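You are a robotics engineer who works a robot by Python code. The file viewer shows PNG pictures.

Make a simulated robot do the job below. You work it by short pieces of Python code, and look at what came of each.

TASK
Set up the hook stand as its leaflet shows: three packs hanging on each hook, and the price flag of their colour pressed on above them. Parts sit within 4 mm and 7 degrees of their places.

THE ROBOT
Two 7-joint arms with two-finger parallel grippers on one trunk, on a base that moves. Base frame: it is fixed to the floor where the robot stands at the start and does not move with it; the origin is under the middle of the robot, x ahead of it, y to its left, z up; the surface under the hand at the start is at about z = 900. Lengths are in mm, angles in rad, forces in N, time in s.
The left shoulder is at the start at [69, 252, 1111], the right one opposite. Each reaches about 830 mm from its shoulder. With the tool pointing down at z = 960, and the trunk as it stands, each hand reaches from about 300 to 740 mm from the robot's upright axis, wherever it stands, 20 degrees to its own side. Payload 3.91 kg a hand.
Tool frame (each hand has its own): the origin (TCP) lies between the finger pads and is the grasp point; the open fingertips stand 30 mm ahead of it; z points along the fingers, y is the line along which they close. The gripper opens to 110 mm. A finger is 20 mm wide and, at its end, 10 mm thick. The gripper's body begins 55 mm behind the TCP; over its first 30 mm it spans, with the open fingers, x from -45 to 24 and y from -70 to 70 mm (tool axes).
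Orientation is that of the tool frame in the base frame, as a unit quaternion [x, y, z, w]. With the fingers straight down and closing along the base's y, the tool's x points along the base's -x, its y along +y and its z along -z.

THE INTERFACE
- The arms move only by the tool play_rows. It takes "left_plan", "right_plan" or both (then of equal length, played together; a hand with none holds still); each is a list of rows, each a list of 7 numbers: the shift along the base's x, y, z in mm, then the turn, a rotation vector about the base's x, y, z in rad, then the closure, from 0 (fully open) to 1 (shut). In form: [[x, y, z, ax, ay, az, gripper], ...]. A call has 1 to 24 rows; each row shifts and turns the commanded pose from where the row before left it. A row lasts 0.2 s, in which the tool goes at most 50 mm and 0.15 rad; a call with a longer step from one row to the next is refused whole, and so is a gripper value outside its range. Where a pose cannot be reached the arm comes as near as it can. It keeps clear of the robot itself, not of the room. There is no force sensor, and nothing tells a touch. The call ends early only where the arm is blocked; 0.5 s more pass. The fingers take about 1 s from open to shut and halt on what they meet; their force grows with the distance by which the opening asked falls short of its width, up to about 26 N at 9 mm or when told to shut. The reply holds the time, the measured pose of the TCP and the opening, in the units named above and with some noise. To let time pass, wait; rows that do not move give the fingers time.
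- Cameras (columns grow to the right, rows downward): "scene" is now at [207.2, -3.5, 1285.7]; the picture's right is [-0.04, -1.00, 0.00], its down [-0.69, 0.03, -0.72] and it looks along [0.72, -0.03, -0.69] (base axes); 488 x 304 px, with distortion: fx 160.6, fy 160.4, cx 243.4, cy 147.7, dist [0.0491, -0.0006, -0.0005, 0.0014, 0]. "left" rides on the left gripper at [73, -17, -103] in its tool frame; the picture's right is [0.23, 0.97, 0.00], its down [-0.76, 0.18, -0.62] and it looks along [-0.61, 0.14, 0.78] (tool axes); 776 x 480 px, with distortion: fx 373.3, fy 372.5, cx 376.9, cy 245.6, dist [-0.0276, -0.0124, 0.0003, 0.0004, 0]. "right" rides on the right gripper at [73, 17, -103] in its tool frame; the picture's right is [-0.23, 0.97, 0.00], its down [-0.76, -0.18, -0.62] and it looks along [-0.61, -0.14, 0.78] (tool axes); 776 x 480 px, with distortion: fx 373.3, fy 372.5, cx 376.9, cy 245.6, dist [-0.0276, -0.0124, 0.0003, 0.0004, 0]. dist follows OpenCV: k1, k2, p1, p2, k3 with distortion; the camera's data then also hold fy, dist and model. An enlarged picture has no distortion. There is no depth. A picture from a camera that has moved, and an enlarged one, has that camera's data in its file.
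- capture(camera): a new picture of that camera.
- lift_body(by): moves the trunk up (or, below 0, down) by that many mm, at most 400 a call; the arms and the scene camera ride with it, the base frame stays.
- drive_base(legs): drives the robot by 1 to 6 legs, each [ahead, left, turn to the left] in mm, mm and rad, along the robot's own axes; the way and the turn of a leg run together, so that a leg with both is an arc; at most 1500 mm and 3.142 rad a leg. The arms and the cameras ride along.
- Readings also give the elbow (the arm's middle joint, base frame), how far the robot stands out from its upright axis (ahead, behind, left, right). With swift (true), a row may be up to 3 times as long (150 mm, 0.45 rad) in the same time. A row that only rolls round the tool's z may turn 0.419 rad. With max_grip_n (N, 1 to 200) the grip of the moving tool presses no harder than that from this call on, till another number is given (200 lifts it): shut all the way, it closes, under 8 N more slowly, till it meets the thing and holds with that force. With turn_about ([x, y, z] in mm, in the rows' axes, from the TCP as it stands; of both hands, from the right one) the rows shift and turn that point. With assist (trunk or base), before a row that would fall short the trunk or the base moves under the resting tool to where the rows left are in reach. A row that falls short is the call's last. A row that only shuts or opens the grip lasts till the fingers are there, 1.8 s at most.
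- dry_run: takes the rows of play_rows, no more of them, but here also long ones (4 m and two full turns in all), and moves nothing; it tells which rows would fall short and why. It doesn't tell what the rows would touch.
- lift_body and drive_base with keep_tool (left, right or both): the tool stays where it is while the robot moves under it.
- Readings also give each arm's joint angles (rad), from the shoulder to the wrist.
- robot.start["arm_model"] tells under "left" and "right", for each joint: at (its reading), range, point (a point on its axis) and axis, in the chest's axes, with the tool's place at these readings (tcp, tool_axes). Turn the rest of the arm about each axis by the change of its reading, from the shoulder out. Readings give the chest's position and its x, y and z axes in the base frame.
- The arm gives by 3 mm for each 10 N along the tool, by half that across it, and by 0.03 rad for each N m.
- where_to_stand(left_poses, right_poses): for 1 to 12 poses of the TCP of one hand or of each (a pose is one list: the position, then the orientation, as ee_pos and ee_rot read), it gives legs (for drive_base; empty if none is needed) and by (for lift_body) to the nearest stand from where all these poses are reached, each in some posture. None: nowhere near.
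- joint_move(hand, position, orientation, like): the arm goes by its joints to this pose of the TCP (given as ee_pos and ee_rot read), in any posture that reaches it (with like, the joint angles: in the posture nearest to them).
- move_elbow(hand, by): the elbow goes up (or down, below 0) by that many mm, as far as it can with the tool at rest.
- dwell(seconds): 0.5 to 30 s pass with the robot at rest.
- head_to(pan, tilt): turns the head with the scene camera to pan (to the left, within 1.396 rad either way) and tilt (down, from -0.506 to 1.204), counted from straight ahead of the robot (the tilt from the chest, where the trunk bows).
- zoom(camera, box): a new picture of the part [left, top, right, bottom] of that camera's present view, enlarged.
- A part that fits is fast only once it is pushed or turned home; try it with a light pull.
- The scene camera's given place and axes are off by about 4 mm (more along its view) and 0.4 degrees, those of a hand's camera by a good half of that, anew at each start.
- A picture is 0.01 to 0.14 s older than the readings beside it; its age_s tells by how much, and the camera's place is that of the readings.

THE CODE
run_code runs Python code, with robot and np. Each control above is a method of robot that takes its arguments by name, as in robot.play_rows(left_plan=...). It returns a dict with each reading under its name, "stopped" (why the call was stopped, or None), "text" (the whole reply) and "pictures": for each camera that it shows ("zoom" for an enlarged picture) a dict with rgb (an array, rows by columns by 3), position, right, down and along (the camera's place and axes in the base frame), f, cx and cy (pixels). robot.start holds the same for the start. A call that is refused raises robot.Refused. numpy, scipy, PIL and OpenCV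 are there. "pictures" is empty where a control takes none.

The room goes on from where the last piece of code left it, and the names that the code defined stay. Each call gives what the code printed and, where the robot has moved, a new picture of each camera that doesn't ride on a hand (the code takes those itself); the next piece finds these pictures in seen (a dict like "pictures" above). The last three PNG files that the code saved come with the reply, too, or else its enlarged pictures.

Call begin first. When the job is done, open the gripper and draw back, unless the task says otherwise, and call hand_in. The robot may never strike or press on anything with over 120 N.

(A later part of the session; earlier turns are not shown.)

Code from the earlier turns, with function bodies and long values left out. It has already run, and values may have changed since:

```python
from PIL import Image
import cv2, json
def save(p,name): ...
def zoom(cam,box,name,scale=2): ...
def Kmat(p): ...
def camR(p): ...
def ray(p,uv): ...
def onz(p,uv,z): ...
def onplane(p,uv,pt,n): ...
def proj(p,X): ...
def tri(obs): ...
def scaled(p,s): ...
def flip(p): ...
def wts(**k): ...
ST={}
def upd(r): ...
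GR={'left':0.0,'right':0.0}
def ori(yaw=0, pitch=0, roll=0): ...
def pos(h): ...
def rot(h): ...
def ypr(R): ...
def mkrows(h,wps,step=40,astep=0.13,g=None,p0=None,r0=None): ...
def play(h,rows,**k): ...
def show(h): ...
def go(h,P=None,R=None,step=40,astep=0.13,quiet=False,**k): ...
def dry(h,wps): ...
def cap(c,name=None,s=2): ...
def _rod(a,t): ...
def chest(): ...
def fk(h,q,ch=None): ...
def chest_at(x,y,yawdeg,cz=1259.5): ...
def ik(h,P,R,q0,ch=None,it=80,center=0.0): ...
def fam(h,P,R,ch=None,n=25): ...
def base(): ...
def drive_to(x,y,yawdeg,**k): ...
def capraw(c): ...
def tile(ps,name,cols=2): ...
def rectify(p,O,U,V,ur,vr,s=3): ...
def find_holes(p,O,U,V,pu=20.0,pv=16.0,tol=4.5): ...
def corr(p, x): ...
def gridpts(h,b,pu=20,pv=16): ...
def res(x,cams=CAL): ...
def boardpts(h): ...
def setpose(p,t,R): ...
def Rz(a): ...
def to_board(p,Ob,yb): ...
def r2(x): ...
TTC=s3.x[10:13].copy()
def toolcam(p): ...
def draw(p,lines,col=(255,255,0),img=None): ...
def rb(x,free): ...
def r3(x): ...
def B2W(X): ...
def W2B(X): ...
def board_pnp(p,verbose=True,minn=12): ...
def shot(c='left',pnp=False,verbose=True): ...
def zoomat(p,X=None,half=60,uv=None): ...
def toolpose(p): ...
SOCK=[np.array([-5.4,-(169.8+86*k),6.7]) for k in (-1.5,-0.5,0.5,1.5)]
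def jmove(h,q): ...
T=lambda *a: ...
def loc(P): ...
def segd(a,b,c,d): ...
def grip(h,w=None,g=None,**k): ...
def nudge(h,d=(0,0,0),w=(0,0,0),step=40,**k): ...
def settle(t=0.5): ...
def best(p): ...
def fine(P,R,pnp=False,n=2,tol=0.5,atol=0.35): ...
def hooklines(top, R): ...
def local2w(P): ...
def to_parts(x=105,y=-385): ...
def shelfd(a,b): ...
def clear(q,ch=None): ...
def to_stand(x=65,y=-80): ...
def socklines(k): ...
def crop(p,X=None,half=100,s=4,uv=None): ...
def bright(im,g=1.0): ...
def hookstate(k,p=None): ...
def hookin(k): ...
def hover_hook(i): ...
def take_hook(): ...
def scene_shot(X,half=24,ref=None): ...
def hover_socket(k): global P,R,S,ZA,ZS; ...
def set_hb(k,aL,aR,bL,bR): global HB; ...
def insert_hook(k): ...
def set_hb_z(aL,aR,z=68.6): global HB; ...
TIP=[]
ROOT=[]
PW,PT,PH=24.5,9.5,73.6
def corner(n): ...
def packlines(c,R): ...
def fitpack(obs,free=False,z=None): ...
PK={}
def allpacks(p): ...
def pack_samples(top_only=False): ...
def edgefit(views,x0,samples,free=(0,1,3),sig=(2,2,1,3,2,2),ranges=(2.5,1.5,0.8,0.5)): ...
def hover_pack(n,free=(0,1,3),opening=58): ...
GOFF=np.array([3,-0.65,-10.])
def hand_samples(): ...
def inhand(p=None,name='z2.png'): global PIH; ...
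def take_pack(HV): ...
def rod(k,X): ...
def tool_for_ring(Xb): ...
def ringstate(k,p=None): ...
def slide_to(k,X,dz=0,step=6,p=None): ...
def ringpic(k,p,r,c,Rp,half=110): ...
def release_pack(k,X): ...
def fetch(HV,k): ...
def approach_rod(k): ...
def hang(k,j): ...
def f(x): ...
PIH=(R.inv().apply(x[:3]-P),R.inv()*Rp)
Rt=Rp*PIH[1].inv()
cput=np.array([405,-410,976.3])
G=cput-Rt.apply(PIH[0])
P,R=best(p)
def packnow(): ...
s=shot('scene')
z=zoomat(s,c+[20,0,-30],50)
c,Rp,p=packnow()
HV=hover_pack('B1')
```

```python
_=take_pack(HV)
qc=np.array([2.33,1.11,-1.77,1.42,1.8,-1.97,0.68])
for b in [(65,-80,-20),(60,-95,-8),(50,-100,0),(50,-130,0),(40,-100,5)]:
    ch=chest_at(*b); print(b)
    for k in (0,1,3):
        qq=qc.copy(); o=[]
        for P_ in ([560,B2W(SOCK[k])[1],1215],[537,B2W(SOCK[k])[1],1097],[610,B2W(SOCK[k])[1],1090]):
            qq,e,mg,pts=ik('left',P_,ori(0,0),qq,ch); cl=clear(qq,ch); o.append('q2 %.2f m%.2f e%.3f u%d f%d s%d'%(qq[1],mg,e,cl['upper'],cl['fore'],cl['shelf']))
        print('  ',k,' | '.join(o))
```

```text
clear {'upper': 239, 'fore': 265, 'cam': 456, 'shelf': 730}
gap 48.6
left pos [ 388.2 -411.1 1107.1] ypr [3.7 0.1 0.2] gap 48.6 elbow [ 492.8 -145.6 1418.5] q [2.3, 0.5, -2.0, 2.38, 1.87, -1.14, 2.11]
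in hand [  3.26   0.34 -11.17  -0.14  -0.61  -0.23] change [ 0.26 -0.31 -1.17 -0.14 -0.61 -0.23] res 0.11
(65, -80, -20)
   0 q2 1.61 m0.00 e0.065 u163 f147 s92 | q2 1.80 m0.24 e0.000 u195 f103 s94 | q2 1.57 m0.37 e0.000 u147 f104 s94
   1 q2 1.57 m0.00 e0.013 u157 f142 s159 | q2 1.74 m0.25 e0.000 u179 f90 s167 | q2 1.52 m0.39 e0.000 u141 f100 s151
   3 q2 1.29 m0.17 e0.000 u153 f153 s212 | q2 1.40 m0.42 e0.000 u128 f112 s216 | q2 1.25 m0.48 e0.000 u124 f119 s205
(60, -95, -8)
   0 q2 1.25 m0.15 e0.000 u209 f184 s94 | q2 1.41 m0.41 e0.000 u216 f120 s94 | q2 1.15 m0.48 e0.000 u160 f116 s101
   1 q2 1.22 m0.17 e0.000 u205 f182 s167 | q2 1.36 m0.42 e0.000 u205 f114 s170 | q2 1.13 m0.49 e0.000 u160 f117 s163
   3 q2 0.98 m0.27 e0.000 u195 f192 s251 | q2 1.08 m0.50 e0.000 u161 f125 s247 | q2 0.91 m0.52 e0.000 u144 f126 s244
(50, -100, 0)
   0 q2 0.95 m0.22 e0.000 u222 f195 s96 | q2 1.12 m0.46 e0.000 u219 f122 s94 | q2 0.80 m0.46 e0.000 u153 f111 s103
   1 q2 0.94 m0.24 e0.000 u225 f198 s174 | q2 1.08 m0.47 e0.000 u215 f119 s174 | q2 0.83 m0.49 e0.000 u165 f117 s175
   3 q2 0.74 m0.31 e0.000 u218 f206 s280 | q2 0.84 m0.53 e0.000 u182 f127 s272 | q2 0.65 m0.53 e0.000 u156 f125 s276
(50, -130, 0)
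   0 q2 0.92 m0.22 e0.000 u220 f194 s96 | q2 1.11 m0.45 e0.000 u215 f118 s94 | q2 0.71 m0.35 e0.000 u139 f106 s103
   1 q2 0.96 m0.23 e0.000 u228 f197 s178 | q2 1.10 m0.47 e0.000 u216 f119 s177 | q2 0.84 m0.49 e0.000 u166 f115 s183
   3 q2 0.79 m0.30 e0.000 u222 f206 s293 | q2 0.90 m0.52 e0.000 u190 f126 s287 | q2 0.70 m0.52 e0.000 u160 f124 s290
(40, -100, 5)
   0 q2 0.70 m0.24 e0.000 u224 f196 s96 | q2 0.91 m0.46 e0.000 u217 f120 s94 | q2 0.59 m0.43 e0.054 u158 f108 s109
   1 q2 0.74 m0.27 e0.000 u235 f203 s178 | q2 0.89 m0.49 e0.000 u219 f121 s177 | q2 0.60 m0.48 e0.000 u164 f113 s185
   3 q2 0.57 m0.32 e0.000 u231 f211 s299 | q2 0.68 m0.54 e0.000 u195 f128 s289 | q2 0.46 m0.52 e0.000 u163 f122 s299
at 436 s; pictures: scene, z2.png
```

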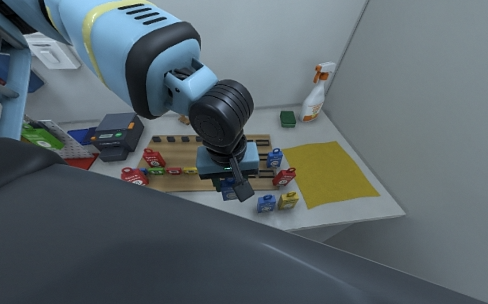

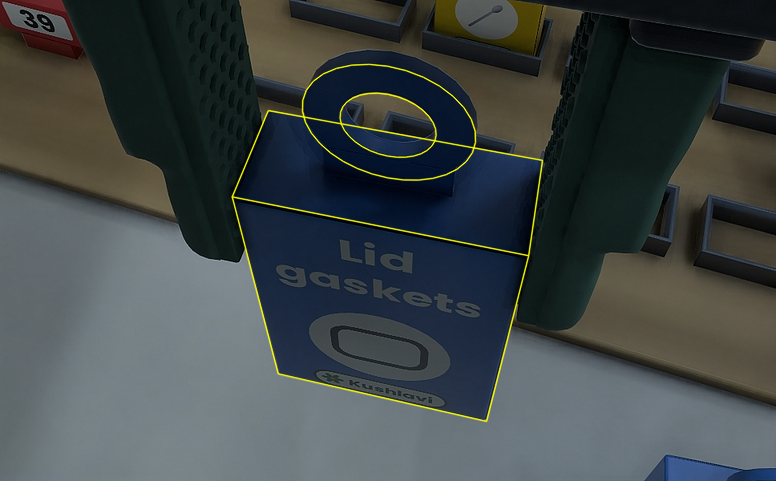

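```python
def to_stand(x=60,y=-95,yaw=-5):
    P=pos('left'); go('left',[P[0],P[1],max(P[2],1130)],None,quiet=True)
    go('left',[P[0]*.5+330,P[1]*.7-30,1230],ori(0,0),quiet=True)
    go('left',local2w([580,250,1280]),ori(-8,0),quiet=True); drive_to(x,y,yaw); upd(robot.head_to(pan=0.6,tilt=0.55)); show('left')
def to_parts(x=105,y=-385):
    P=pos('left'); go('left',[P[0],P[1],1220],None,quiet=True)
    go('left',local2w([580,250,1280]),ori(7,0),quiet=True); drive_to(x,y,-20); upd(robot.head_to(pan=0.4,tilt=0.8)); show('left')
def slipcheck(p):
    # compare the pack's printed face in the hand picture with the reference taken after the pick
    g=lambda q:cv2.cvtColor(q['rgb'],cv2.COLOR_RGB2GRAY).astype('f4')
    T=g(REFP)[272:340,345:445]; m=cv2.matchTemplate(g(p)[257:355,330:460],T,cv2.TM_CCOEFF_NORMED); j=np.unravel_index(m.argmax(),m.shape)
    d=np.array(j)-15; ok=m.max()>0.8 and np.abs(d).max()<=2; print('slip',d,'ncc %.2f'%m.max(),'' if ok else 'PACK MOVED'); return ok
def approach_rod(k):
    global REFP
    REFP=shot('left')
    G,R=tool_for_ring(rod(k,-80)+[-24,0,0])
    go('left',[G[0]+25,min(G[1],380),1225],R,quiet=True); go('left',[G[0],G[1],1208],R,quiet=True)
    p=fine([G[0],G[1],1208],R,pnp=True,n=2,tol=1.2,atol=0.5); P0,_=best(p); assert np.abs(P0-[G[0],G[1],1208]).max()<2.5
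    nudge('left',[0,0,-40],step=10); settle(); p,r,c,Rp=ringstate(k); assert slipcheck(p) and r[0]<-101
    P0,_=best(p); nudge('left',G+[7,0,0]-P0,step=12); settle()
    G,R=tool_for_ring(rod(k,-80)+[-9,0,0]); p=fine(G,R,pnp=True); p,r,c,Rp=ringstate(k,p); assert slipcheck(p)
    L=packlines(c,Rp)+[B2W([ROOT[k],TIP[k]])]
    z=zoomat(p,B2W(r),110); zs,s=scene_shot(B2W(r+[10,0,-10]),30); zs=crop(zs,B2W(r+[10,0,-10]),(388,240),1)
    tile([draw(z,L)[:480],draw(zs,L)],'t.png'); show('left')
to_stand(); approach_rod(1)
```

```text
base [ 63.2 -90.9] yaw -5.4 t 443.7 out [505.0, 280.0, 584.0, 475.0]
left pos [ 559.1  292.8 1279.2] ypr [ 6.9 -0.1  0.1] gap 48.6 elbow [ 285.6  401.9 1385.1] q [2.4, 0.98, -1.97, 1.39, 1.9, -1.83, 0.59]
fine: err [ 0.12  0.23 -0.08] ang [ 0.24 -0.07 -0.42] pnp True clear {'upper': 237, 'fore': 195, 'cam': 146, 'shelf': 175}
ring X -103.7 off rod [ 0.11 67.82] ypr [-0.49  0.03  0.22] pnp True {'upper': 232, 'fore': 171, 'cam': 108, 'shelf': 173}
slip [0 0] ncc 0.99 
fine: err [-0.2  -0.08 -0.51] ang [ 0.21 -0.06  0.09] pnp True clear {'upper': 214, 'fore': 125, 'cam': 61, 'shelf': 170}
ring X -89.2 off rod [-0.03 -1.01] ypr [0.01 0.06 0.21] pnp True {'upper': 214, 'fore': 125, 'cam': 61, 'shelf': 170}
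slip [0 0] ncc 0.99 
left pos [ 546.4  357.9 1099. ] ypr [0.1 0.6 0.6] gap 48.6 elbow [ 250.5  446.9 1308.4] q [2.15, 1.22, -2.08, 1.57, 1.71, -1.49, 0.4]
at 455 s; pictures: scene, t.png
```

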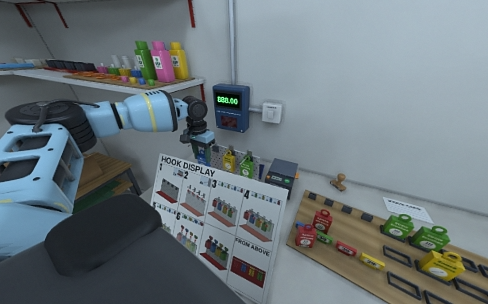

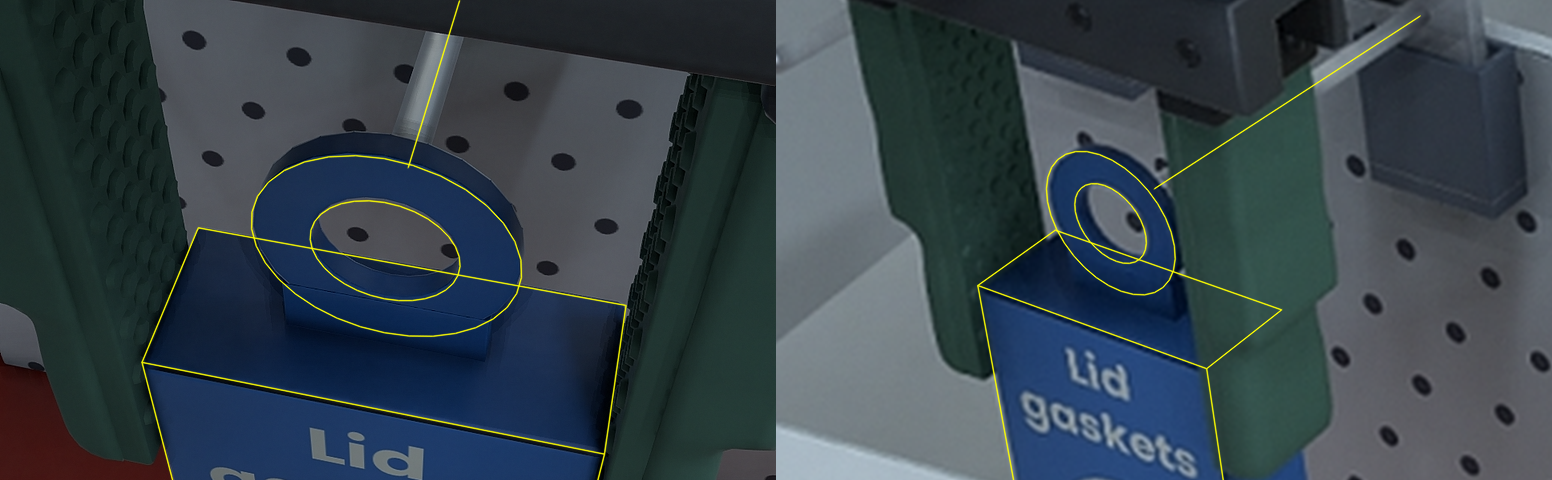

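```python
hang(1,0)
LQ=np.array([[459.4,-7.2,1168],[410.6,408,1171],[262.8,394.7,909.8],[305.9,-23.1,913.4]])
_s=np.linspace(0,1,60); _t=np.linspace(0,1,40)
LP=((LQ[0]+(LQ[1]-LQ[0])*_s[:,None])[:,None]*(1-_t[None,:,None])+(LQ[3]+(LQ[2]-LQ[3])*_s[:,None])[:,None]*_t[None,:,None]).reshape(-1,3)
from scipy.spatial import cKDTree
LT=cKDTree(LP)
def gapleaf(q,ch=None):
    P,R,pts,_=fk('left',q,ch); s=np.linspace(0,1,21)
    up=(LT.query(pts[1]+(pts[3]-pts[1])*s[:,None])[0]-58).min()
    fo=(LT.query(pts[3]+(pts[5]-pts[3])*s[:,None])[0]-np.interp(s,[0,.2,.4,.55,.78,.85,1],[62,55,52,66,66,45,45])).min()
    box=np.array([[x,y,z] for x in(-45,-10,24) for y in (-70,-35,0,35,70) for z in(-55,-75,-95)])
    ha=min(LT.query(P+box@R.T)[0].min(),(LT.query(P+np.outer(np.linspace(-190,-95,8),R[:,2]))[0]-40).min(),LT.query(P+R@(TTC+[8,0,-10]))[0]-24)
    return np.round([up,fo,ha]).astype(int)
def family(P,R,ch,qseed):
    out=[]
    for sg in (1,-1):
        q,e,mg,pts=ik('left',P,R,qseed,ch)
        for i in range(25):
            if e>2e-3 or mg<0.03: break
            out.append((q,mg,pts[3],gapleaf(q,ch)))
            p,Rc,pts,axs=fk('left',q,ch); J=np.r_[np.cross(axs,p-pts).T/300,axs.T]; n=np.linalg.svd(J)[2][-1]
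            dz=(fk('left',q+0.01*n,ch)[2][3]-pts[3])[2]; n=n*np.sign(dz)*sg
            q,e,mg,pts=ik('left',P,R,q+0.15*n,ch)
    return sorted(out,key=lambda o:o[2][2])
for n in ('R2','R1'):
    x=PK[n]; Rg=ori(*x[3:]); G=x[:3]+Rg.apply(GOFF)
    for b in [(105,-410,-20),(60,-420,-10),(40,-420,0)]:
        F=family(G,Rg,chest_at(*b),[2.0,0.9,-1.9,1.9,1.65,-1.35,1.3]); print(n,b)
        for o in F[::-3][:4]: print('    ',np.round(o[0],2).tolist(),'m%.2f'%o[1],o[2],o[3])
```

```text
ring X -73.3 off rod [ 0.25 -0.02] ypr [ 0.03  0.23 -0.24] pnp True {'upper': 204, 'fore': 127, 'cam': 75, 'shelf': 166}
ring X -28.3 off rod [0.68 0.48] ypr [ 0.03  0.22 -0.25] pnp True {'upper': 180, 'fore': 133, 'cam': 116, 'shelf': 164}
ring X -27.6 off rod [-0.53 -4.6 ] ypr [ 0.02  0.23 -0.26] pnp True {'upper': 178, 'fore': 130, 'cam': 116, 'shelf': 165}
ring X -28.9 off rod [ 0.08 -4.75] ypr [ 0.03  0.21 -0.29] pnp True {'upper': 179, 'fore': 130, 'cam': 114, 'shelf': 164}
hangs: ring [-30.23  -0.16   9.58] body centre X -30.7 ypr [ 0.53 -0.52  0.03] res 0.04
R2 (105, -410, -20)
     [2.34, 1.37, -2.5, 2.02, 1.54, -1.24, 0.96] m0.07 [ 385.7   97.4 1285.3] [ 73   6 120]
     [2.05, 1.42, -2.17, 2.02, 1.5, -1.31, 0.96] m0.40 [ 381.2  101.8 1265. ] [ 58  -3 120]
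     [1.85, 1.44, -1.95, 2.02, 1.48, -1.35, 0.96] m0.50 [ 379.2  103.2 1255.4] [ 51  -8 120]
     [1.55, 1.44, -1.62, 2.02, 1.46, -1.39, 0.95] m0.50 [ 376.7  104.5 1243.3] [ 44 -13 120]
R2 (60, -420, -10)
     [2.2, 0.89, -2.52, 1.66, 1.87, -1.01, 0.73] m0.05 [ 361.    32.  1339.3] [137  33 120]
     [2.01, 1.0, -2.21, 1.66, 1.71, -1.18, 0.77] m0.36 [ 351.9   53.8 1297.8] [105  12 120]
     [1.86, 1.05, -1.99, 1.66, 1.62, -1.28, 0.78] m0.58 [ 347.    62.  1272.1] [ 88   0 120]
     [1.62, 1.08, -1.65, 1.66, 1.51, -1.41, 0.78] m0.60 [ 340.7   67.6 1236.1] [ 70 -16 120]
R2 (40, -420, 0)
     [2.09, 0.52, -2.52, 1.34, 2.16, -0.97, 0.5] m0.04 [ 335.2  -20.7 1343. ] [157  44 120]
     [1.96, 0.63, -2.24, 1.34, 1.91, -1.13, 0.59] m0.33 [ 327.6    7.4 1307.3] [132  25 120]
     [1.79, 0.71, -1.93, 1.34, 1.7, -1.29, 0.63] m0.64 [ 320.5   24.6 1266.9] [109   5 120]
     [1.67, 0.73, -1.71, 1.34, 1.58, -1.39, 0.64] m0.62 [ 316.2   29.9 1239.1] [ 97  -5 120]
R1 (105, -410, -20)
     [-0.3, 2.44, -0.43, 2.27, 1.9, -0.38, 1.23] m0.13 [ 399.1  -11.7 1466.2] [207  38  39]
     [-0.16, 2.21, -0.4, 2.27, 1.69, -0.63, 1.35] m0.25 [ 370.9   50.3 1429.6] [193  23  39]
     [0.05, 1.97, -0.44, 2.27, 1.57, -0.91, 1.37] m0.25 [ 341.2  101.2 1372.3] [170   4  39]
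     [0.35, 1.81, -0.62, 2.27, 1.49, -1.11, 1.36] m0.25 [ 321.5  125.7 1322.3] [138 -10  39]
R1 (60, -420, -10)
     [2.28, 1.21, -2.49, 1.96, 1.61, -1.15, 1.22] m0.08 [ 289.7  103.  1308.7] [151 -10  39]
     [2.02, 1.29, -2.16, 1.96, 1.54, -1.27, 1.22] m0.41 [ 281.5  112.1 1276.2] [137 -17  39]
     [1.84, 1.31, -1.94, 1.96, 1.5, -1.33, 1.22] m0.56 [ 277.7  115.  1259.5] [131 -20  39]
     [1.55, 1.33, -1.6, 1.96, 1.46, -1.41, 1.21] m0.56 [ 273.2  116.9 1237.5] [124 -24  39]
R1 (40, -420, 0)
     [2.19, 0.79, -2.5, 1.7, 1.87, -0.98, 1.06] m0.07 [ 279.2   54.7 1347.1] [190   5  39]
     [2.0, 0.91, -2.2, 1.7, 1.7, -1.16, 1.1] m0.37 [ 267.6   78.4 1303. ] [167  -6  39]
     [1.86, 0.96, -1.98, 1.7, 1.61, -1.27, 1.11] m0.58 [ 261.3   87.4 1274.6] [156 -12  39]
     [1.62, 1.0, -1.65, 1.7, 1.5, -1.42, 1.11] m0.59 [ 253.8   93.1 1234.1] [141 -19  39]
at 465 s; pictures: scene, t.png, z1.png, h.png
```

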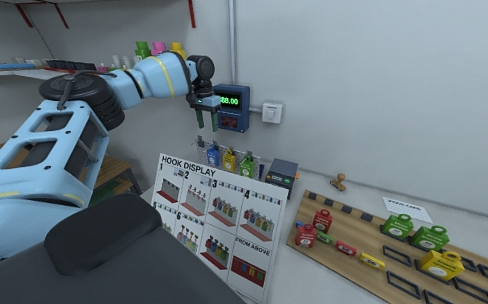

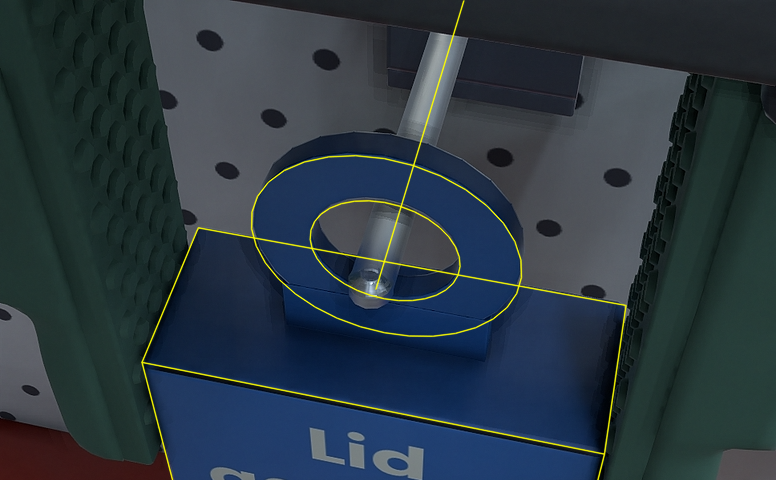

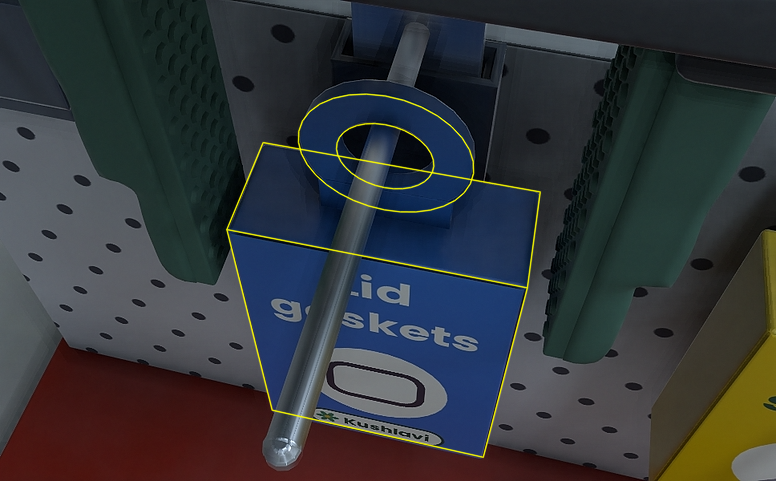

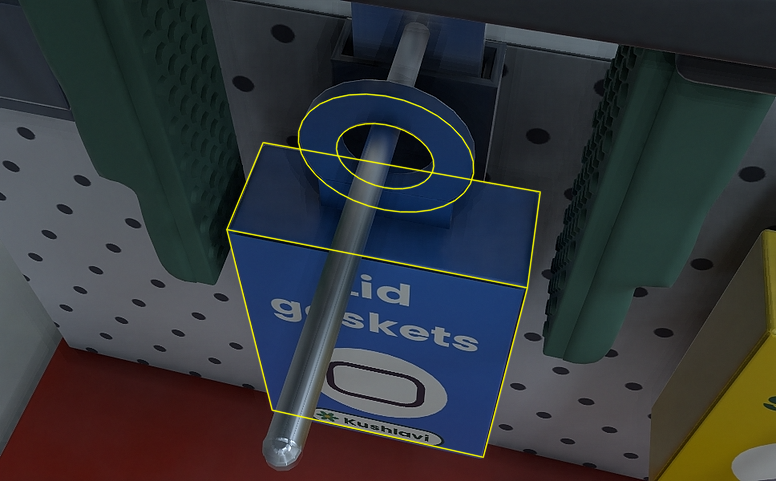

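```python
go('left',[560,100,1260],ori(-20,0),quiet=True); go('left',[510,-60,1240],ori(-25,-5)); print(gapleaf(ST['left_joint angles'])); grip('left',110); settle()
H1=shot('left'); FZ1=scaled(zoomat(H1,[545,-170,930],130),2); save(FZ1,'z1.png')
s=shot('scene'); upd(robot.head_to(pan=-0.1,tilt=0.75)); s=shot('scene'); FZ2=scaled(zoomat(s,[545,-170,930],42),3); save(FZ2,'z2.png')
```

```text
left pos [ 508.9  -58.9 1239.3] ypr [-24.9  -4.7   0.1] gap 57.6 elbow [ 380.   208.5 1419.1] q [2.25, 0.32, -1.83, 1.47, 2.14, -1.62, 0.74]
[186 190 137]
at 471 s; pictures: scene, z1.png, z2.png
```

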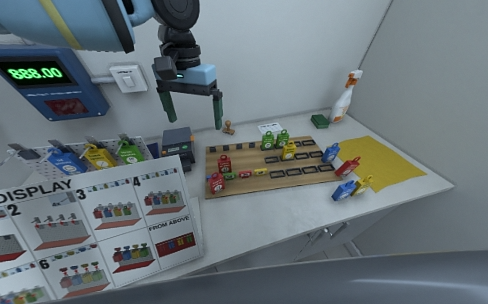

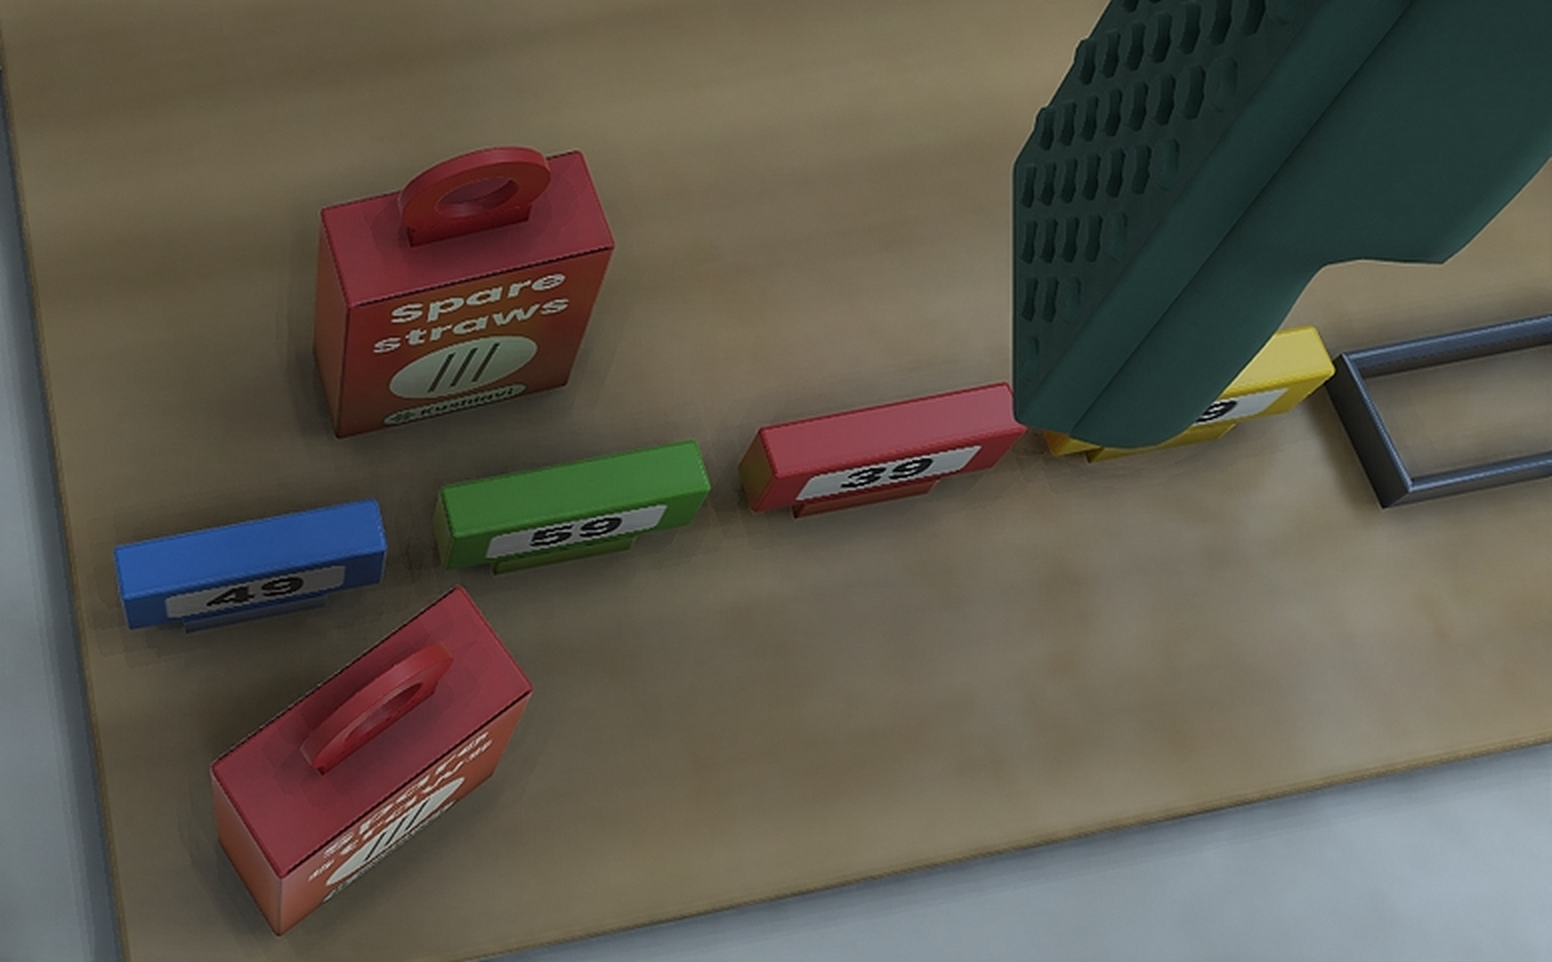

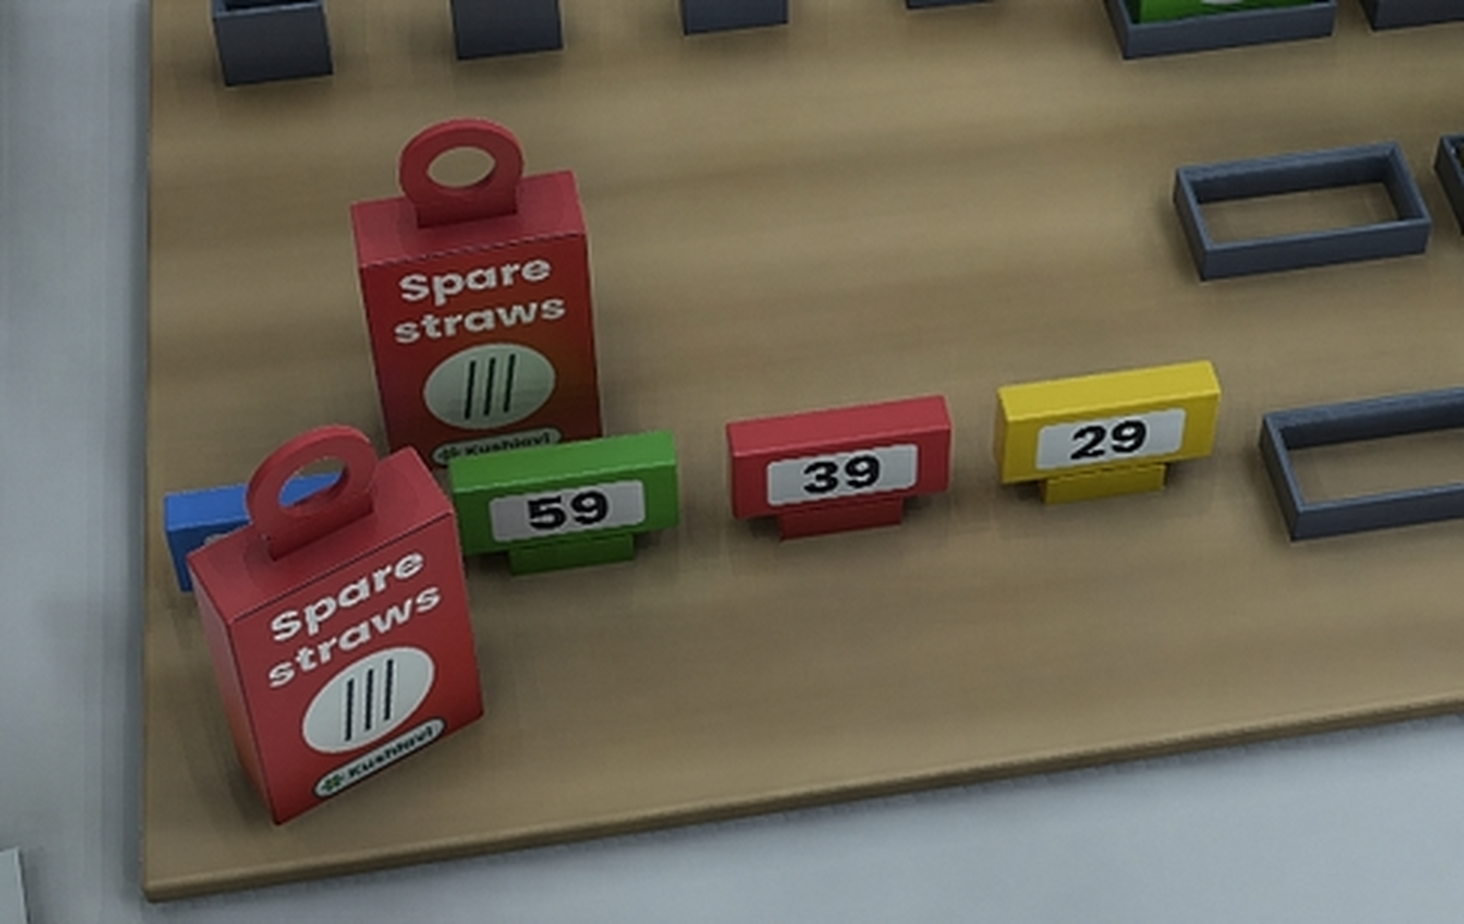

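```python
for n,a_,b_ in [('TFL',(775,477),(733,450)),('TFR',(1027,432),(951,424)),('TBL',(761,428),(727,423)),('TBR',(1007,382),(944,396)),('bodyBL',(753,513),(735,520)),('bodyBR',(996,467),(948,490)),('stubBL',(794,518),(782,540)),('stubBR',(930,491),(900,523))]:
    print(n,*tri([(FZ1,a_),(FZ2,b_)]))
FL={}
for n,c4 in dict(B=[(122,598),(387,549),(378,499),(114,548)],G=[(452,537),(711,488),(697,440),(440,490)],R=[(775,477),(1027,432),(1007,382),(761,428)]).items():
    X=onz(FZ1,c4,943); u=X[1]-X[0]+X[2]-X[3]; print(n,X.mean(0),'w %.1f t %.1f yaw %.1f'%(np.linalg.norm(u)/2,np.linalg.norm(X[0]-X[3]+X[1]-X[2])/2,np.degrees(np.arctan2(u[0],-u[1]))))
for n in ('R1','R2'):
    x,e=edgefit([FZ1,FZ2],PK[n],pack_samples(),(0,1,3),ranges=(3,2,1,.6)); print(n,PK[n],x,e); PK[n]=x
go('left',[560,100,1280],ori(0,0),quiet=True); go('left',[570,280,1280],ori(0,0))
print(ST['right_joint angles'], pos('right'))
```

```text
TFL [ 540.7 -169.8  940.7] [0.4 0.4]
TFR [ 538.6 -219.3  940.4] [0.2 0.2]
TBL [ 550.5 -170.6  938.4] [0.2 0.2]
TBR [ 549.1 -220.5  937.5] [0.1 0.1]
bodyBL [ 541.  -170.2  914.7] [0.1 0.1]
bodyBR [ 538.8 -219.9  916.1] [0.4 0.4]
stubBL [ 540.6 -181.   904.5] [0. 0.]
stubBR [ 539.5 -209.1  905.5] [0.4 0.4]
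B [548.3 -70.  943. ] w 49.7 t 9.2 yaw -2.1
G [ 546.  -131.8  943. ] w 49.8 t 9.0 yaw -1.7
R [ 543.8 -193.6  943. ] w 49.1 t 9.6 yaw -2.2
R1 [505.  -80.9 984.1  22.8   0.   -0. ] [505.9 -80.6 984.1  22.    0.   -0. ] 0.1553039424979028
R2 [ 583.6 -118.8  984.     1.3   -0.    -0. ] [ 584.8 -118.6  984.     1.1   -0.    -0. ] 0.0686089618385286
left pos [ 570.   276.6 1279.7] ypr [-0.6  0.2  0.2] gap 110.0 elbow [ 294.1  390.7 1390.8] q [2.38, 0.93, -1.98, 1.36, 1.92, -1.8, 0.48]
[-0.3, 0.251, 0.002, 0.71, -0.77, 0.197, -1.974] [  59.4 -497.1  482.7]
at 474 s; pictures: scene
```

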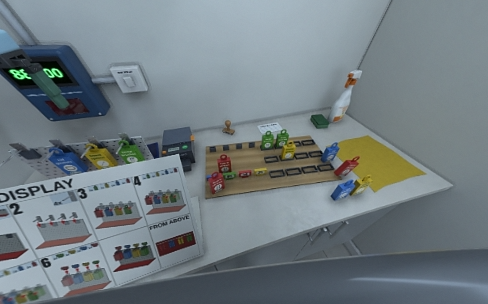

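```python
chR=chest_at(75,-120,0)
for P_,R_ in [([505,-80,994],ori(22)),([585,-118,994],ori(0)),([545,-70,960],ori(0)),([529,-323,994],ori(0)),([430,-300,1150],ori(0))]:
    print(P_); _=fam('right',P_,R_,chR,n=14)
```

```text
[505, -80, 994]
  q [1.62, 0.09, -1.67, 1.45, 1.49, -1.45, 0.99] margin 0.49 elbow [ 416.4 -373.2 1222.6]
  q [1.69, 0.08, -1.76, 1.45, -1.58, 1.38, -2.15] margin 0.48 elbow [ 417.8 -370.4 1241.8]
[585, -118, 994]
  q [1.6, 0.09, -1.61, 1.17, 1.48, -1.48, 1.08] margin 0.49 elbow [ 415.6 -374.1 1215.5]
  q [1.66, 0.08, -1.72, 1.17, -1.56, 1.41, -2.06] margin 0.49 elbow [ 417.4 -372.3 1233.8]
[545, -70, 960]
  q [1.52, 0.0, -1.62, 1.2, 1.41, -1.45, 1.21] margin 0.40 elbow [ 410.3 -344.7 1190.7]
  q [1.59, -0.01, -1.73, 1.2, -1.63, 1.38, -1.92] margin 0.40 elbow [ 413.6 -342.4 1211.4]
[529, -323, 994]
  q [1.66, 0.72, -1.71, 1.76, -1.65, 1.4, -2.09] margin 0.60 elbow [ 353.2 -571.  1237.4]
  q [1.59, 0.72, -1.62, 1.76, 1.46, -1.46, 1.05] margin 0.55 elbow [ 350.9 -572.1 1222.5]
[430, -300, 1150]
  q [2.03, 0.8, -1.66, 2.13, 1.83, -1.57, 1.32] margin 0.38 elbow [ 326.8 -590.8 1332.4]
  q [2.05, 0.79, -1.68, 2.13, -1.31, 1.56, -1.82] margin 0.38 elbow [ 325.6 -590.4 1337. ]
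at 474 s; pictures: none, as the robot has not moved
```

```python
drive_to(-110,-120,0)
RWAY=[np.array([-0.3,0.25,0.0,0.71,-0.77,0.2,-1.97]),np.array([-0.55,0.35,0.0,1.5,-0.8,0.4,-1.95]),np.array([-0.4,0.45,0.0,2.2,-0.9,0.6,-1.9]),np.array([0.4,0.6,-0.4,2.25,-1.0,0.9,-1.9]),np.array([1.2,0.75,-1.0,2.2,-1.15,1.25,-1.85]),np.array([2.05,0.79,-1.68,2.13,-1.31,1.56,-1.82])]
for a_,b_ in zip(RWAY[:-1],RWAY[1:]):
    for t in (0.5,1):
        P_,R_,pts,_=fk('right',a_+(b_-a_)*t); print(P_,'elbow',pts[3],'wrist',pts[5])
show('left'); print(gapleaf(ST['left_joint angles']))
```

```text
base [-109.6 -119.7] yaw -0.1 t 476.6 out [517.0, 280.0, 574.0, 475.0]
[  16.5 -496.4  559. ] elbow [-246.7 -472.2  972.2] wrist [-107.4 -520.8  701.1]
[  78.9 -442.2  669.9] elbow [-277.9 -488.   996.3] wrist [ -71.5 -505.6  767.4]
[ 182.2 -378.   834.2] elbow [-254.3 -503.5  989.1] wrist [  24.8 -481.5  859. ]
[ 194.  -310.9 1010.1] elbow [-230.3 -518.6  984.6] wrist [  70.5 -450.3  972.1]
[ 206.6 -235.6 1108.1] elbow [-113.2 -535.4  966.1] wrist [ 156.2 -408.4 1047.3]
[ 182.6 -187.4 1173.2] elbow [  -3.  -552.   994.9] wrist [ 203.4 -373.2 1138.8]
[ 157.2 -159.4 1163.7] elbow [  82.1 -566.6 1059.9] wrist [ 225.3 -332.7 1201.7]
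[ 163.5 -178.7 1139.4] elbow [ 131.6 -582.  1147.9] wrist [ 233.7 -311.5 1255.8]
[ 195.7 -221.2 1130.6] elbow [ 154.  -584.3 1246.1] wrist [ 236.5 -292.2 1302.1]
[ 242.6 -298.7 1158.6] elbow [ 135.9 -589.1 1343.1] wrist [ 238.5 -298.  1348.6]
left pos [ 360.   294.7 1279. ] ypr [4.8 0.2 0.2] gap 110.0 elbow [  76.4  380.5 1389.8] q [2.38, 0.93, -1.98, 1.36, 1.92, -1.8, 0.48]
[344 243 165]
at 477 s; pictures: scene
```

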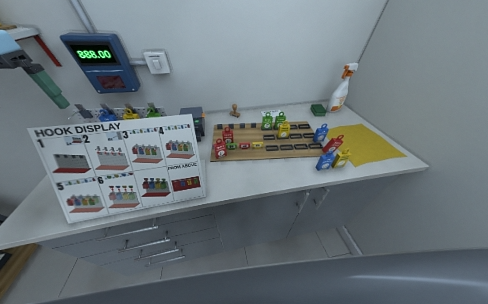

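```python
for q in RWAY[1:]:
    r=jmove('right',q)
    if r['stopped']: break
drive_to(80,-110,0); show('left'); show('right')
go('right',[520,-170,1130],ori(0,0)); settle(); K1=shot('right')
Image.fromarray(draw(scaled(K1,2),sum([packlines(PK[n][:3],ori(*PK[n][3:])) for n in ('R1','R2','G2','Y2')],[]))).save('r.png')
```

```text
right pos [  79.2 -442.1  669.5] ypr [-165.7  -58.2  -13.9] gap 110.3 elbow [-279.2 -492.1  993.6] q [-0.55, 0.35, -0.0, 1.5, -0.78, 0.4, -1.96]
right pos [ 195.6 -309.3 1011.3] ypr [-132.8 -101.5    6.6] gap 110.3 elbow [-227.7 -521.   984.8] q [-0.4, 0.46, -0.0, 2.2, -0.9, 0.59, -1.9]
right pos [ 184.1 -185.7 1173.8] ypr [ -96.6 -106.8   50. ] gap 110.3 elbow [  36.6 -627.3 1090.8] q [0.75, 0.94, -0.89, 2.25, -0.45, 0.6, -2.39]
right pos [ 165.6 -178.  1135.5] ypr [-10.3 -29.4  45.5] gap 110.3 elbow [ 134.8 -589.5 1168.6] q [1.28, 0.78, -1.11, 2.19, -1.11, 1.18, -1.89]
right pos [ 242.7 -300.4 1160.4] ypr [ 0.1  1.3 -0.1] gap 110.3 elbow [ 139.3 -589.8 1330.1] q [2.0, 0.8, -1.62, 2.13, -1.33, 1.6, -1.81]
base [  80.4 -110. ] yaw 0.3 t 490.1 out [516.0, 280.0, 574.0, 534.0]
left pos [ 548.5  304.  1279.4] ypr [4.8 0.2 0.2] gap 110.0 elbow [ 265.8  388.5 1388.5] q [2.38, 0.93, -1.98, 1.36, 1.92, -1.8, 0.48]
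right pos [ 432.3 -289.8 1159.2] ypr [ 0.2  1.3 -0.1] gap 110.3 elbow [ 329.6 -580.6 1333.9] q [2.0, 0.8, -1.61, 2.13, -1.33, 1.6, -1.81]
right pos [ 520.2 -167.2 1129. ] ypr [ 0.1 -0.  -0.1] gap 110.3 elbow [ 400.7 -454.1 1322.5] q [1.91, 0.36, -1.65, 1.64, -1.38, 1.55, -1.87]
at 493 s; pictures: scene, r.png
```

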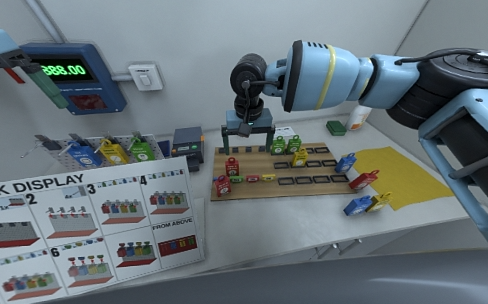

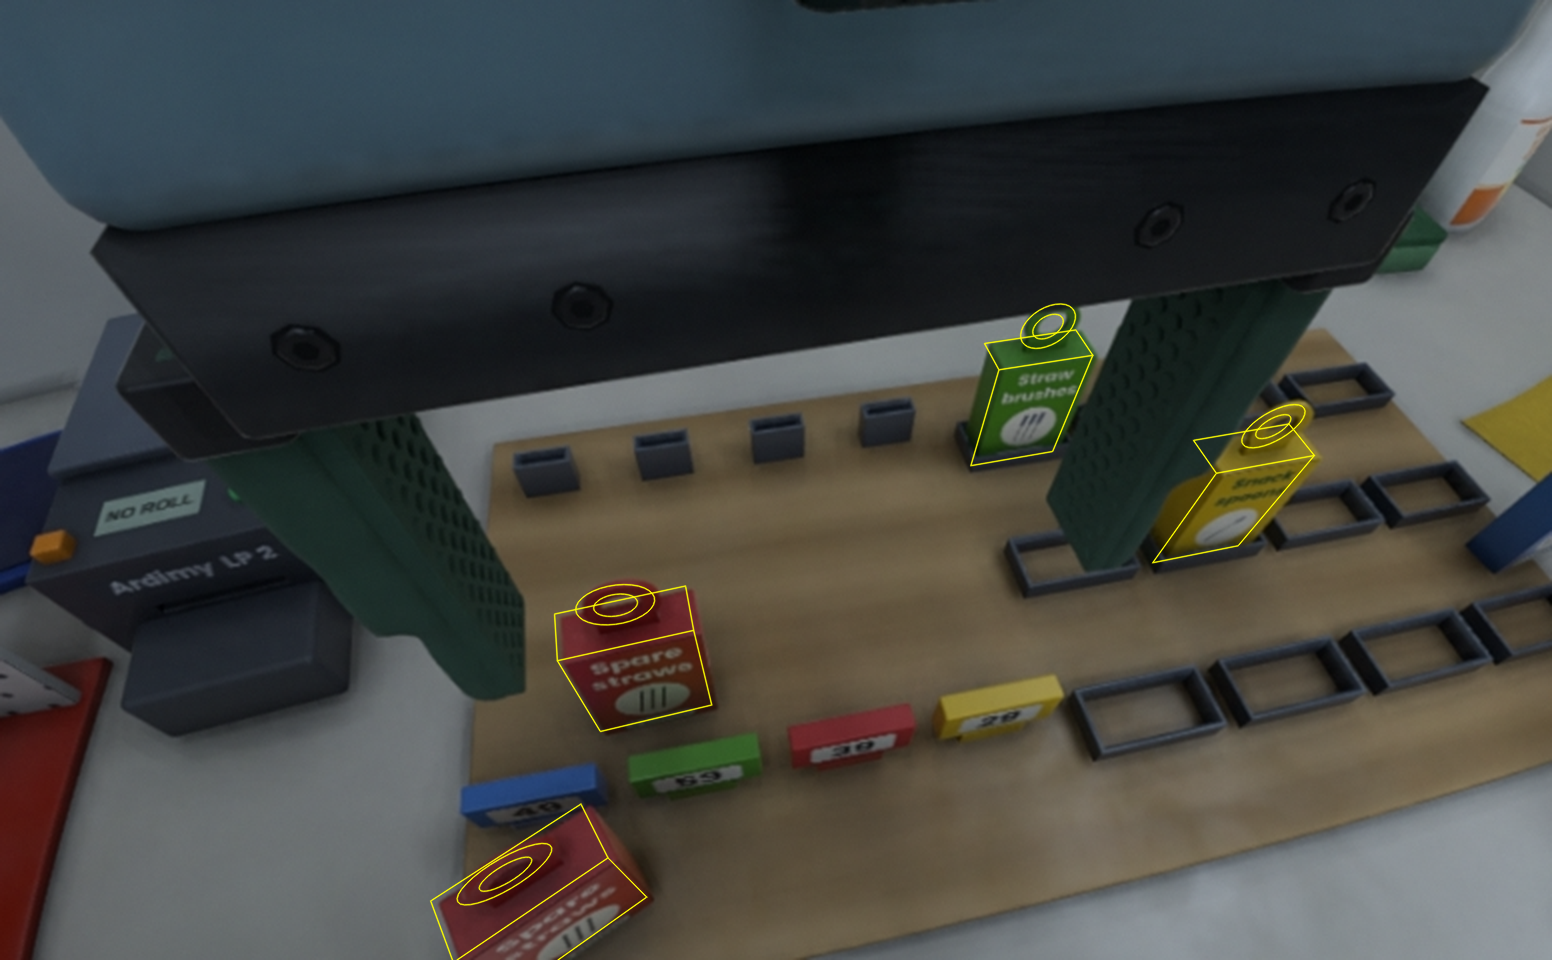

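```python
TTCR=np.array([73,17,-103.])
def gapleaf(q,ch=None,h='left'):
    P,R,pts,_=fk(h,q,ch); s=np.linspace(0,1,21)
    up=(LT.query(pts[1]+(pts[3]-pts[1])*s[:,None])[0]-58).min()
    fo=(LT.query(pts[3]+(pts[5]-pts[3])*s[:,None])[0]-np.interp(s,[0,.2,.4,.55,.78,.85,1],[62,55,52,66,66,45,45])).min()
    box=np.array([[x,y,z] for x in(-45,-10,24) for y in (-70,-35,0,35,70) for z in(-55,-75,-95)])
    ha=min(LT.query(P+box@R.T)[0].min(),(LT.query(P+np.outer(np.linspace(-190,-95,8),R[:,2]))[0]-40).min(),LT.query(P+R@((TTC if h=='left' else TTCR)+[8,0,-10]))[0]-24)
    return np.round([up,fo,ha]).astype(int)
for n in ('R2','R1'):
    x=PK[n]; Rg=ori(*x[3:])
    for dz in (130,60,0):
        q,e,mg,pts=ik('right',x[:3]+[0,0,10+dz],Rg,ST['right_joint angles']); print(n,dz,round(e,4),round(mg,2),gapleaf(q,None,'right'))
for y in (-70,-132):
    for dz in (130,0):
        q,e,mg,pts=ik('right',[547,y,960+dz],ori(-92),ST['right_joint angles']); print('flag',y,dz,round(e,4),round(mg,2),gapleaf(q,None,'right'))
for P_ in ([590,-245,960],[670,-245,960],[400,-330,986],[540,-256,960]):
    q,e,mg,pts=ik('left',P_,ori(0),[2.0,0.9,-1.9,1.9,1.65,-1.35,1.3],chest_at(105,-410,-20)); print('left',P_,round(e,4),round(mg,2),gapleaf(q,chest_at(105,-410,-20)))
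def fine_r(P,R):
    for i in range(2):
        settle(); nudge('right',np.array(P)-pos('right'),(R*rot('right').inv()).as_rotvec())
    settle(); print('err',pos('right')-P,gapleaf(ST['right_joint angles'],None,'right'))
def hover_r(n):
    x=PK[n]; Rg=ori(*x[3:]); GR['right']=1-62/110
    go('right',x[:3]+[0,0,135],Rg,quiet=True,step=25); go('right',x[:3]+[0,0,55],Rg,quiet=True,step=15); fine_r(x[:3]+[0,0,55],Rg)
    p=shot('right'); Image.fromarray(draw(zoomat(p,x[:3],170),packlines(x[:3],Rg))).save('z1.png'); return p
K2=hover_r('R2')
```

```text
R2 130 0.0 0.44 [340 177 102]
R2 60 0.0 0.53 [329 139  82]
R2 0 0.0 0.52 [317 123  93]
R1 130 0.0 0.46 [341 125  21]
R1 60 0.0 0.52 [328  71  19]
R1 0 0.0 0.51 [315  43  41]
flag -70 130 0.0 0.44 [314 111  41]
flag -70 0 0.0 0.41 [281  64  69]
flag -132 130 0.0 0.57 [370 144  97]
flag -132 0 0.0 0.59 [341 109 114]
left [590, -245, 960] 0.0 0.52 [ 37  29 223]
left [670, -245, 960] 0.0 0.57 [ 37  36 275]
left [400, -330, 986] 0.0 0.03 [ 67  68 244]
left [540, -256, 960] 0.0 0.39 [ 37  25 205]
err [ 1.9 -0.7  1.1] [327 134  83]
at 499 s; pictures: scene, z1.png
```

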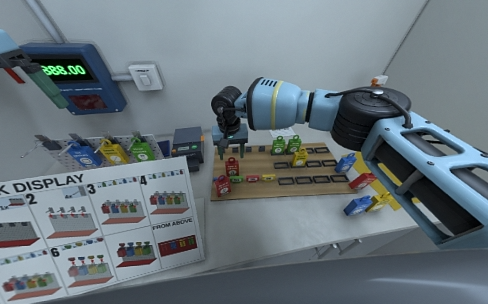

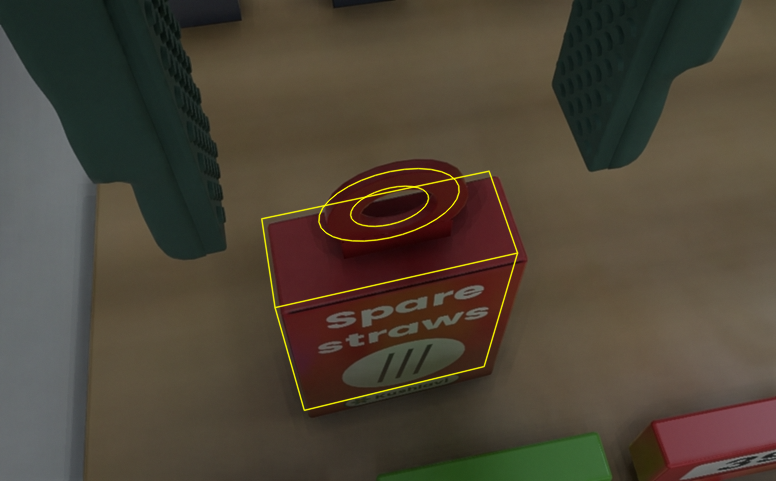

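```python
def move_r(n,dest,yaw=-2):
    x=PK[n]; nudge('right',x[:3]+[0,0,10]-pos('right'),step=12); settle(); z0=pos('right')[2]
    grip('right',g=1,max_grip_n=14); print('gap',ST['right_finger_gap']); assert 46<ST['right_finger_gap']<50.5
    off=rot('right').inv().apply(np.r_[x[:2]-pos('right')[:2],0]); off[1]=0
    nudge('right',[0,0,15],step=5); nudge('right',[0,0,110],step=20)
    Rd=ori(yaw); D=np.r_[dest,z0]-Rd.apply(off)
    go('right',D+[0,0,125],Rd,quiet=True,step=30); go('right',D+[0,0,25],Rd,quiet=True,step=15); fine_r(D+[0,0,25],Rd)
    nudge('right',[0,0,-20],step=6); settle(); nudge('right',[0,0,z0-0.8-pos('right')[2]],step=2); settle(); print('z',pos('right')[2],z0)
    c=pos('right')+rot('right').apply(off)
    grip('right',62); settle(); nudge('right',[0,0,30],step=10); nudge('right',[0,0,40],step=20); settle()
    PK[n]=np.r_[c[:2],984.2,yaw,0,0]; p=shot('right'); Image.fromarray(draw(zoomat(p,PK[n][:3],170),packlines(PK[n][:3],Rd))).save('z2.png')
    nudge('right',[0,0,60],step=30)
move_r('R2',[567,-325]); K3=hover_r('R1')
```

```text
gap 48.8
err [-0.2  1.4  0.1] [446 295 268]
z 992.8 994.1
err [-1.9 -0.1  0.9] [327  63  23]
at 525 s; pictures: scene, z2.png, z1.png
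```

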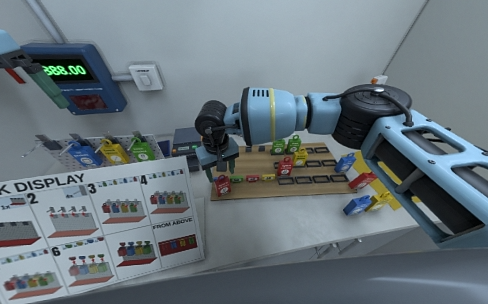

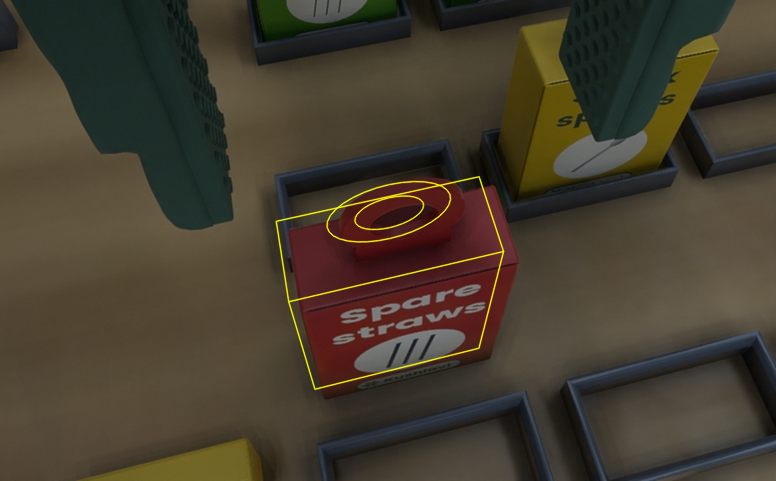

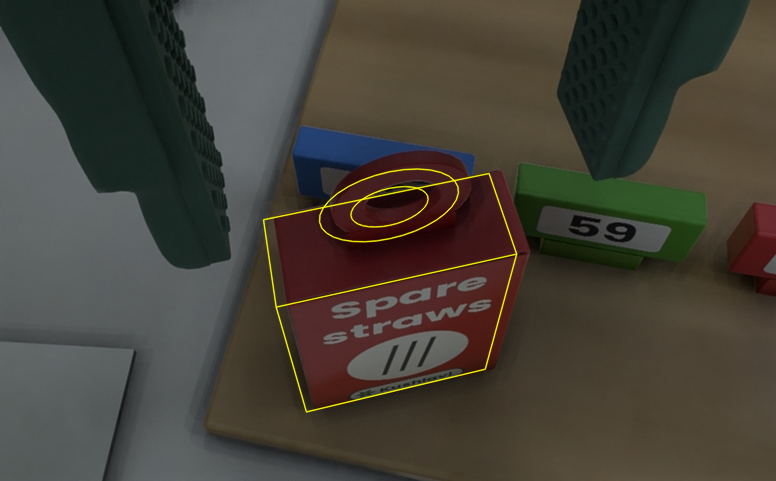

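```python
def move_r(n,dest,yaw=-2):
    x=PK[n]; nudge('right',x[:3]+[0,-0.7,10]-pos('right'),step=12); settle(); z0=pos('right')[2]
    grip('right',g=1,max_grip_n=14); print('gap',ST['right_finger_gap']); assert 46<ST['right_finger_gap']<50.5
    off=rot('right').inv().apply(np.r_[x[:2]-pos('right')[:2],0]); off[1]=0
    nudge('right',[0,0,15],step=5); nudge('right',[0,-45,30],step=15); nudge('right',[0,-30,80],step=20)
    Rd=ori(yaw); D=np.r_[dest,z0]-Rd.apply(off)
    go('right',D+[0,0,125],Rd,quiet=True,step=30); go('right',D+[0,0,25],Rd,quiet=True,step=15); fine_r(D+[0,0,25],Rd)
    nudge('right',[0,0,-20],step=6); settle(); nudge('right',[0,0,z0-0.8-pos('right')[2]],step=2); settle(); print('z',pos('right')[2],z0)
    c=pos('right')+rot('right').apply(off)
    grip('right',62); settle(); nudge('right',[0,0,30],step=10); nudge('right',[0,0,40],step=20); settle()
    PK[n]=np.r_[c[:2],984.2,yaw,0,0]; p=shot('right'); Image.fromarray(draw(zoomat(p,PK[n][:3],170),packlines(PK[n][:3],Rd))).save('z2.png')
    nudge('right',[0,0,60],step=30)
move_r('R1',[563,-465])
GR['right']=0
go('right',[520,-220,1130],ori(0,0),quiet=True); go('right',[500,-130,1060],ori(0,12)); print(gapleaf(ST['right_joint angles'],None,'right')); settle()
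K4=shot('right'); FZ3=scaled(zoomat(K4,[545,-130,930],170),2); save(FZ3,'z1.png')
```

```text
gap 48.8
err [ 1.3 -1.1  1.1] [450 429 401]
z 994.1 992.9
right pos [ 501.1 -130.1 1059.6] ypr [ 0.2 12.2 -0.4] gap 109.9 elbow [ 411.5 -429.7 1296.9] q [1.84, 0.29, -1.76, 1.81, -1.69, 1.39, -1.6]
[385 101  54]
at 550 s; pictures: scene, z2.png, z1.png
```

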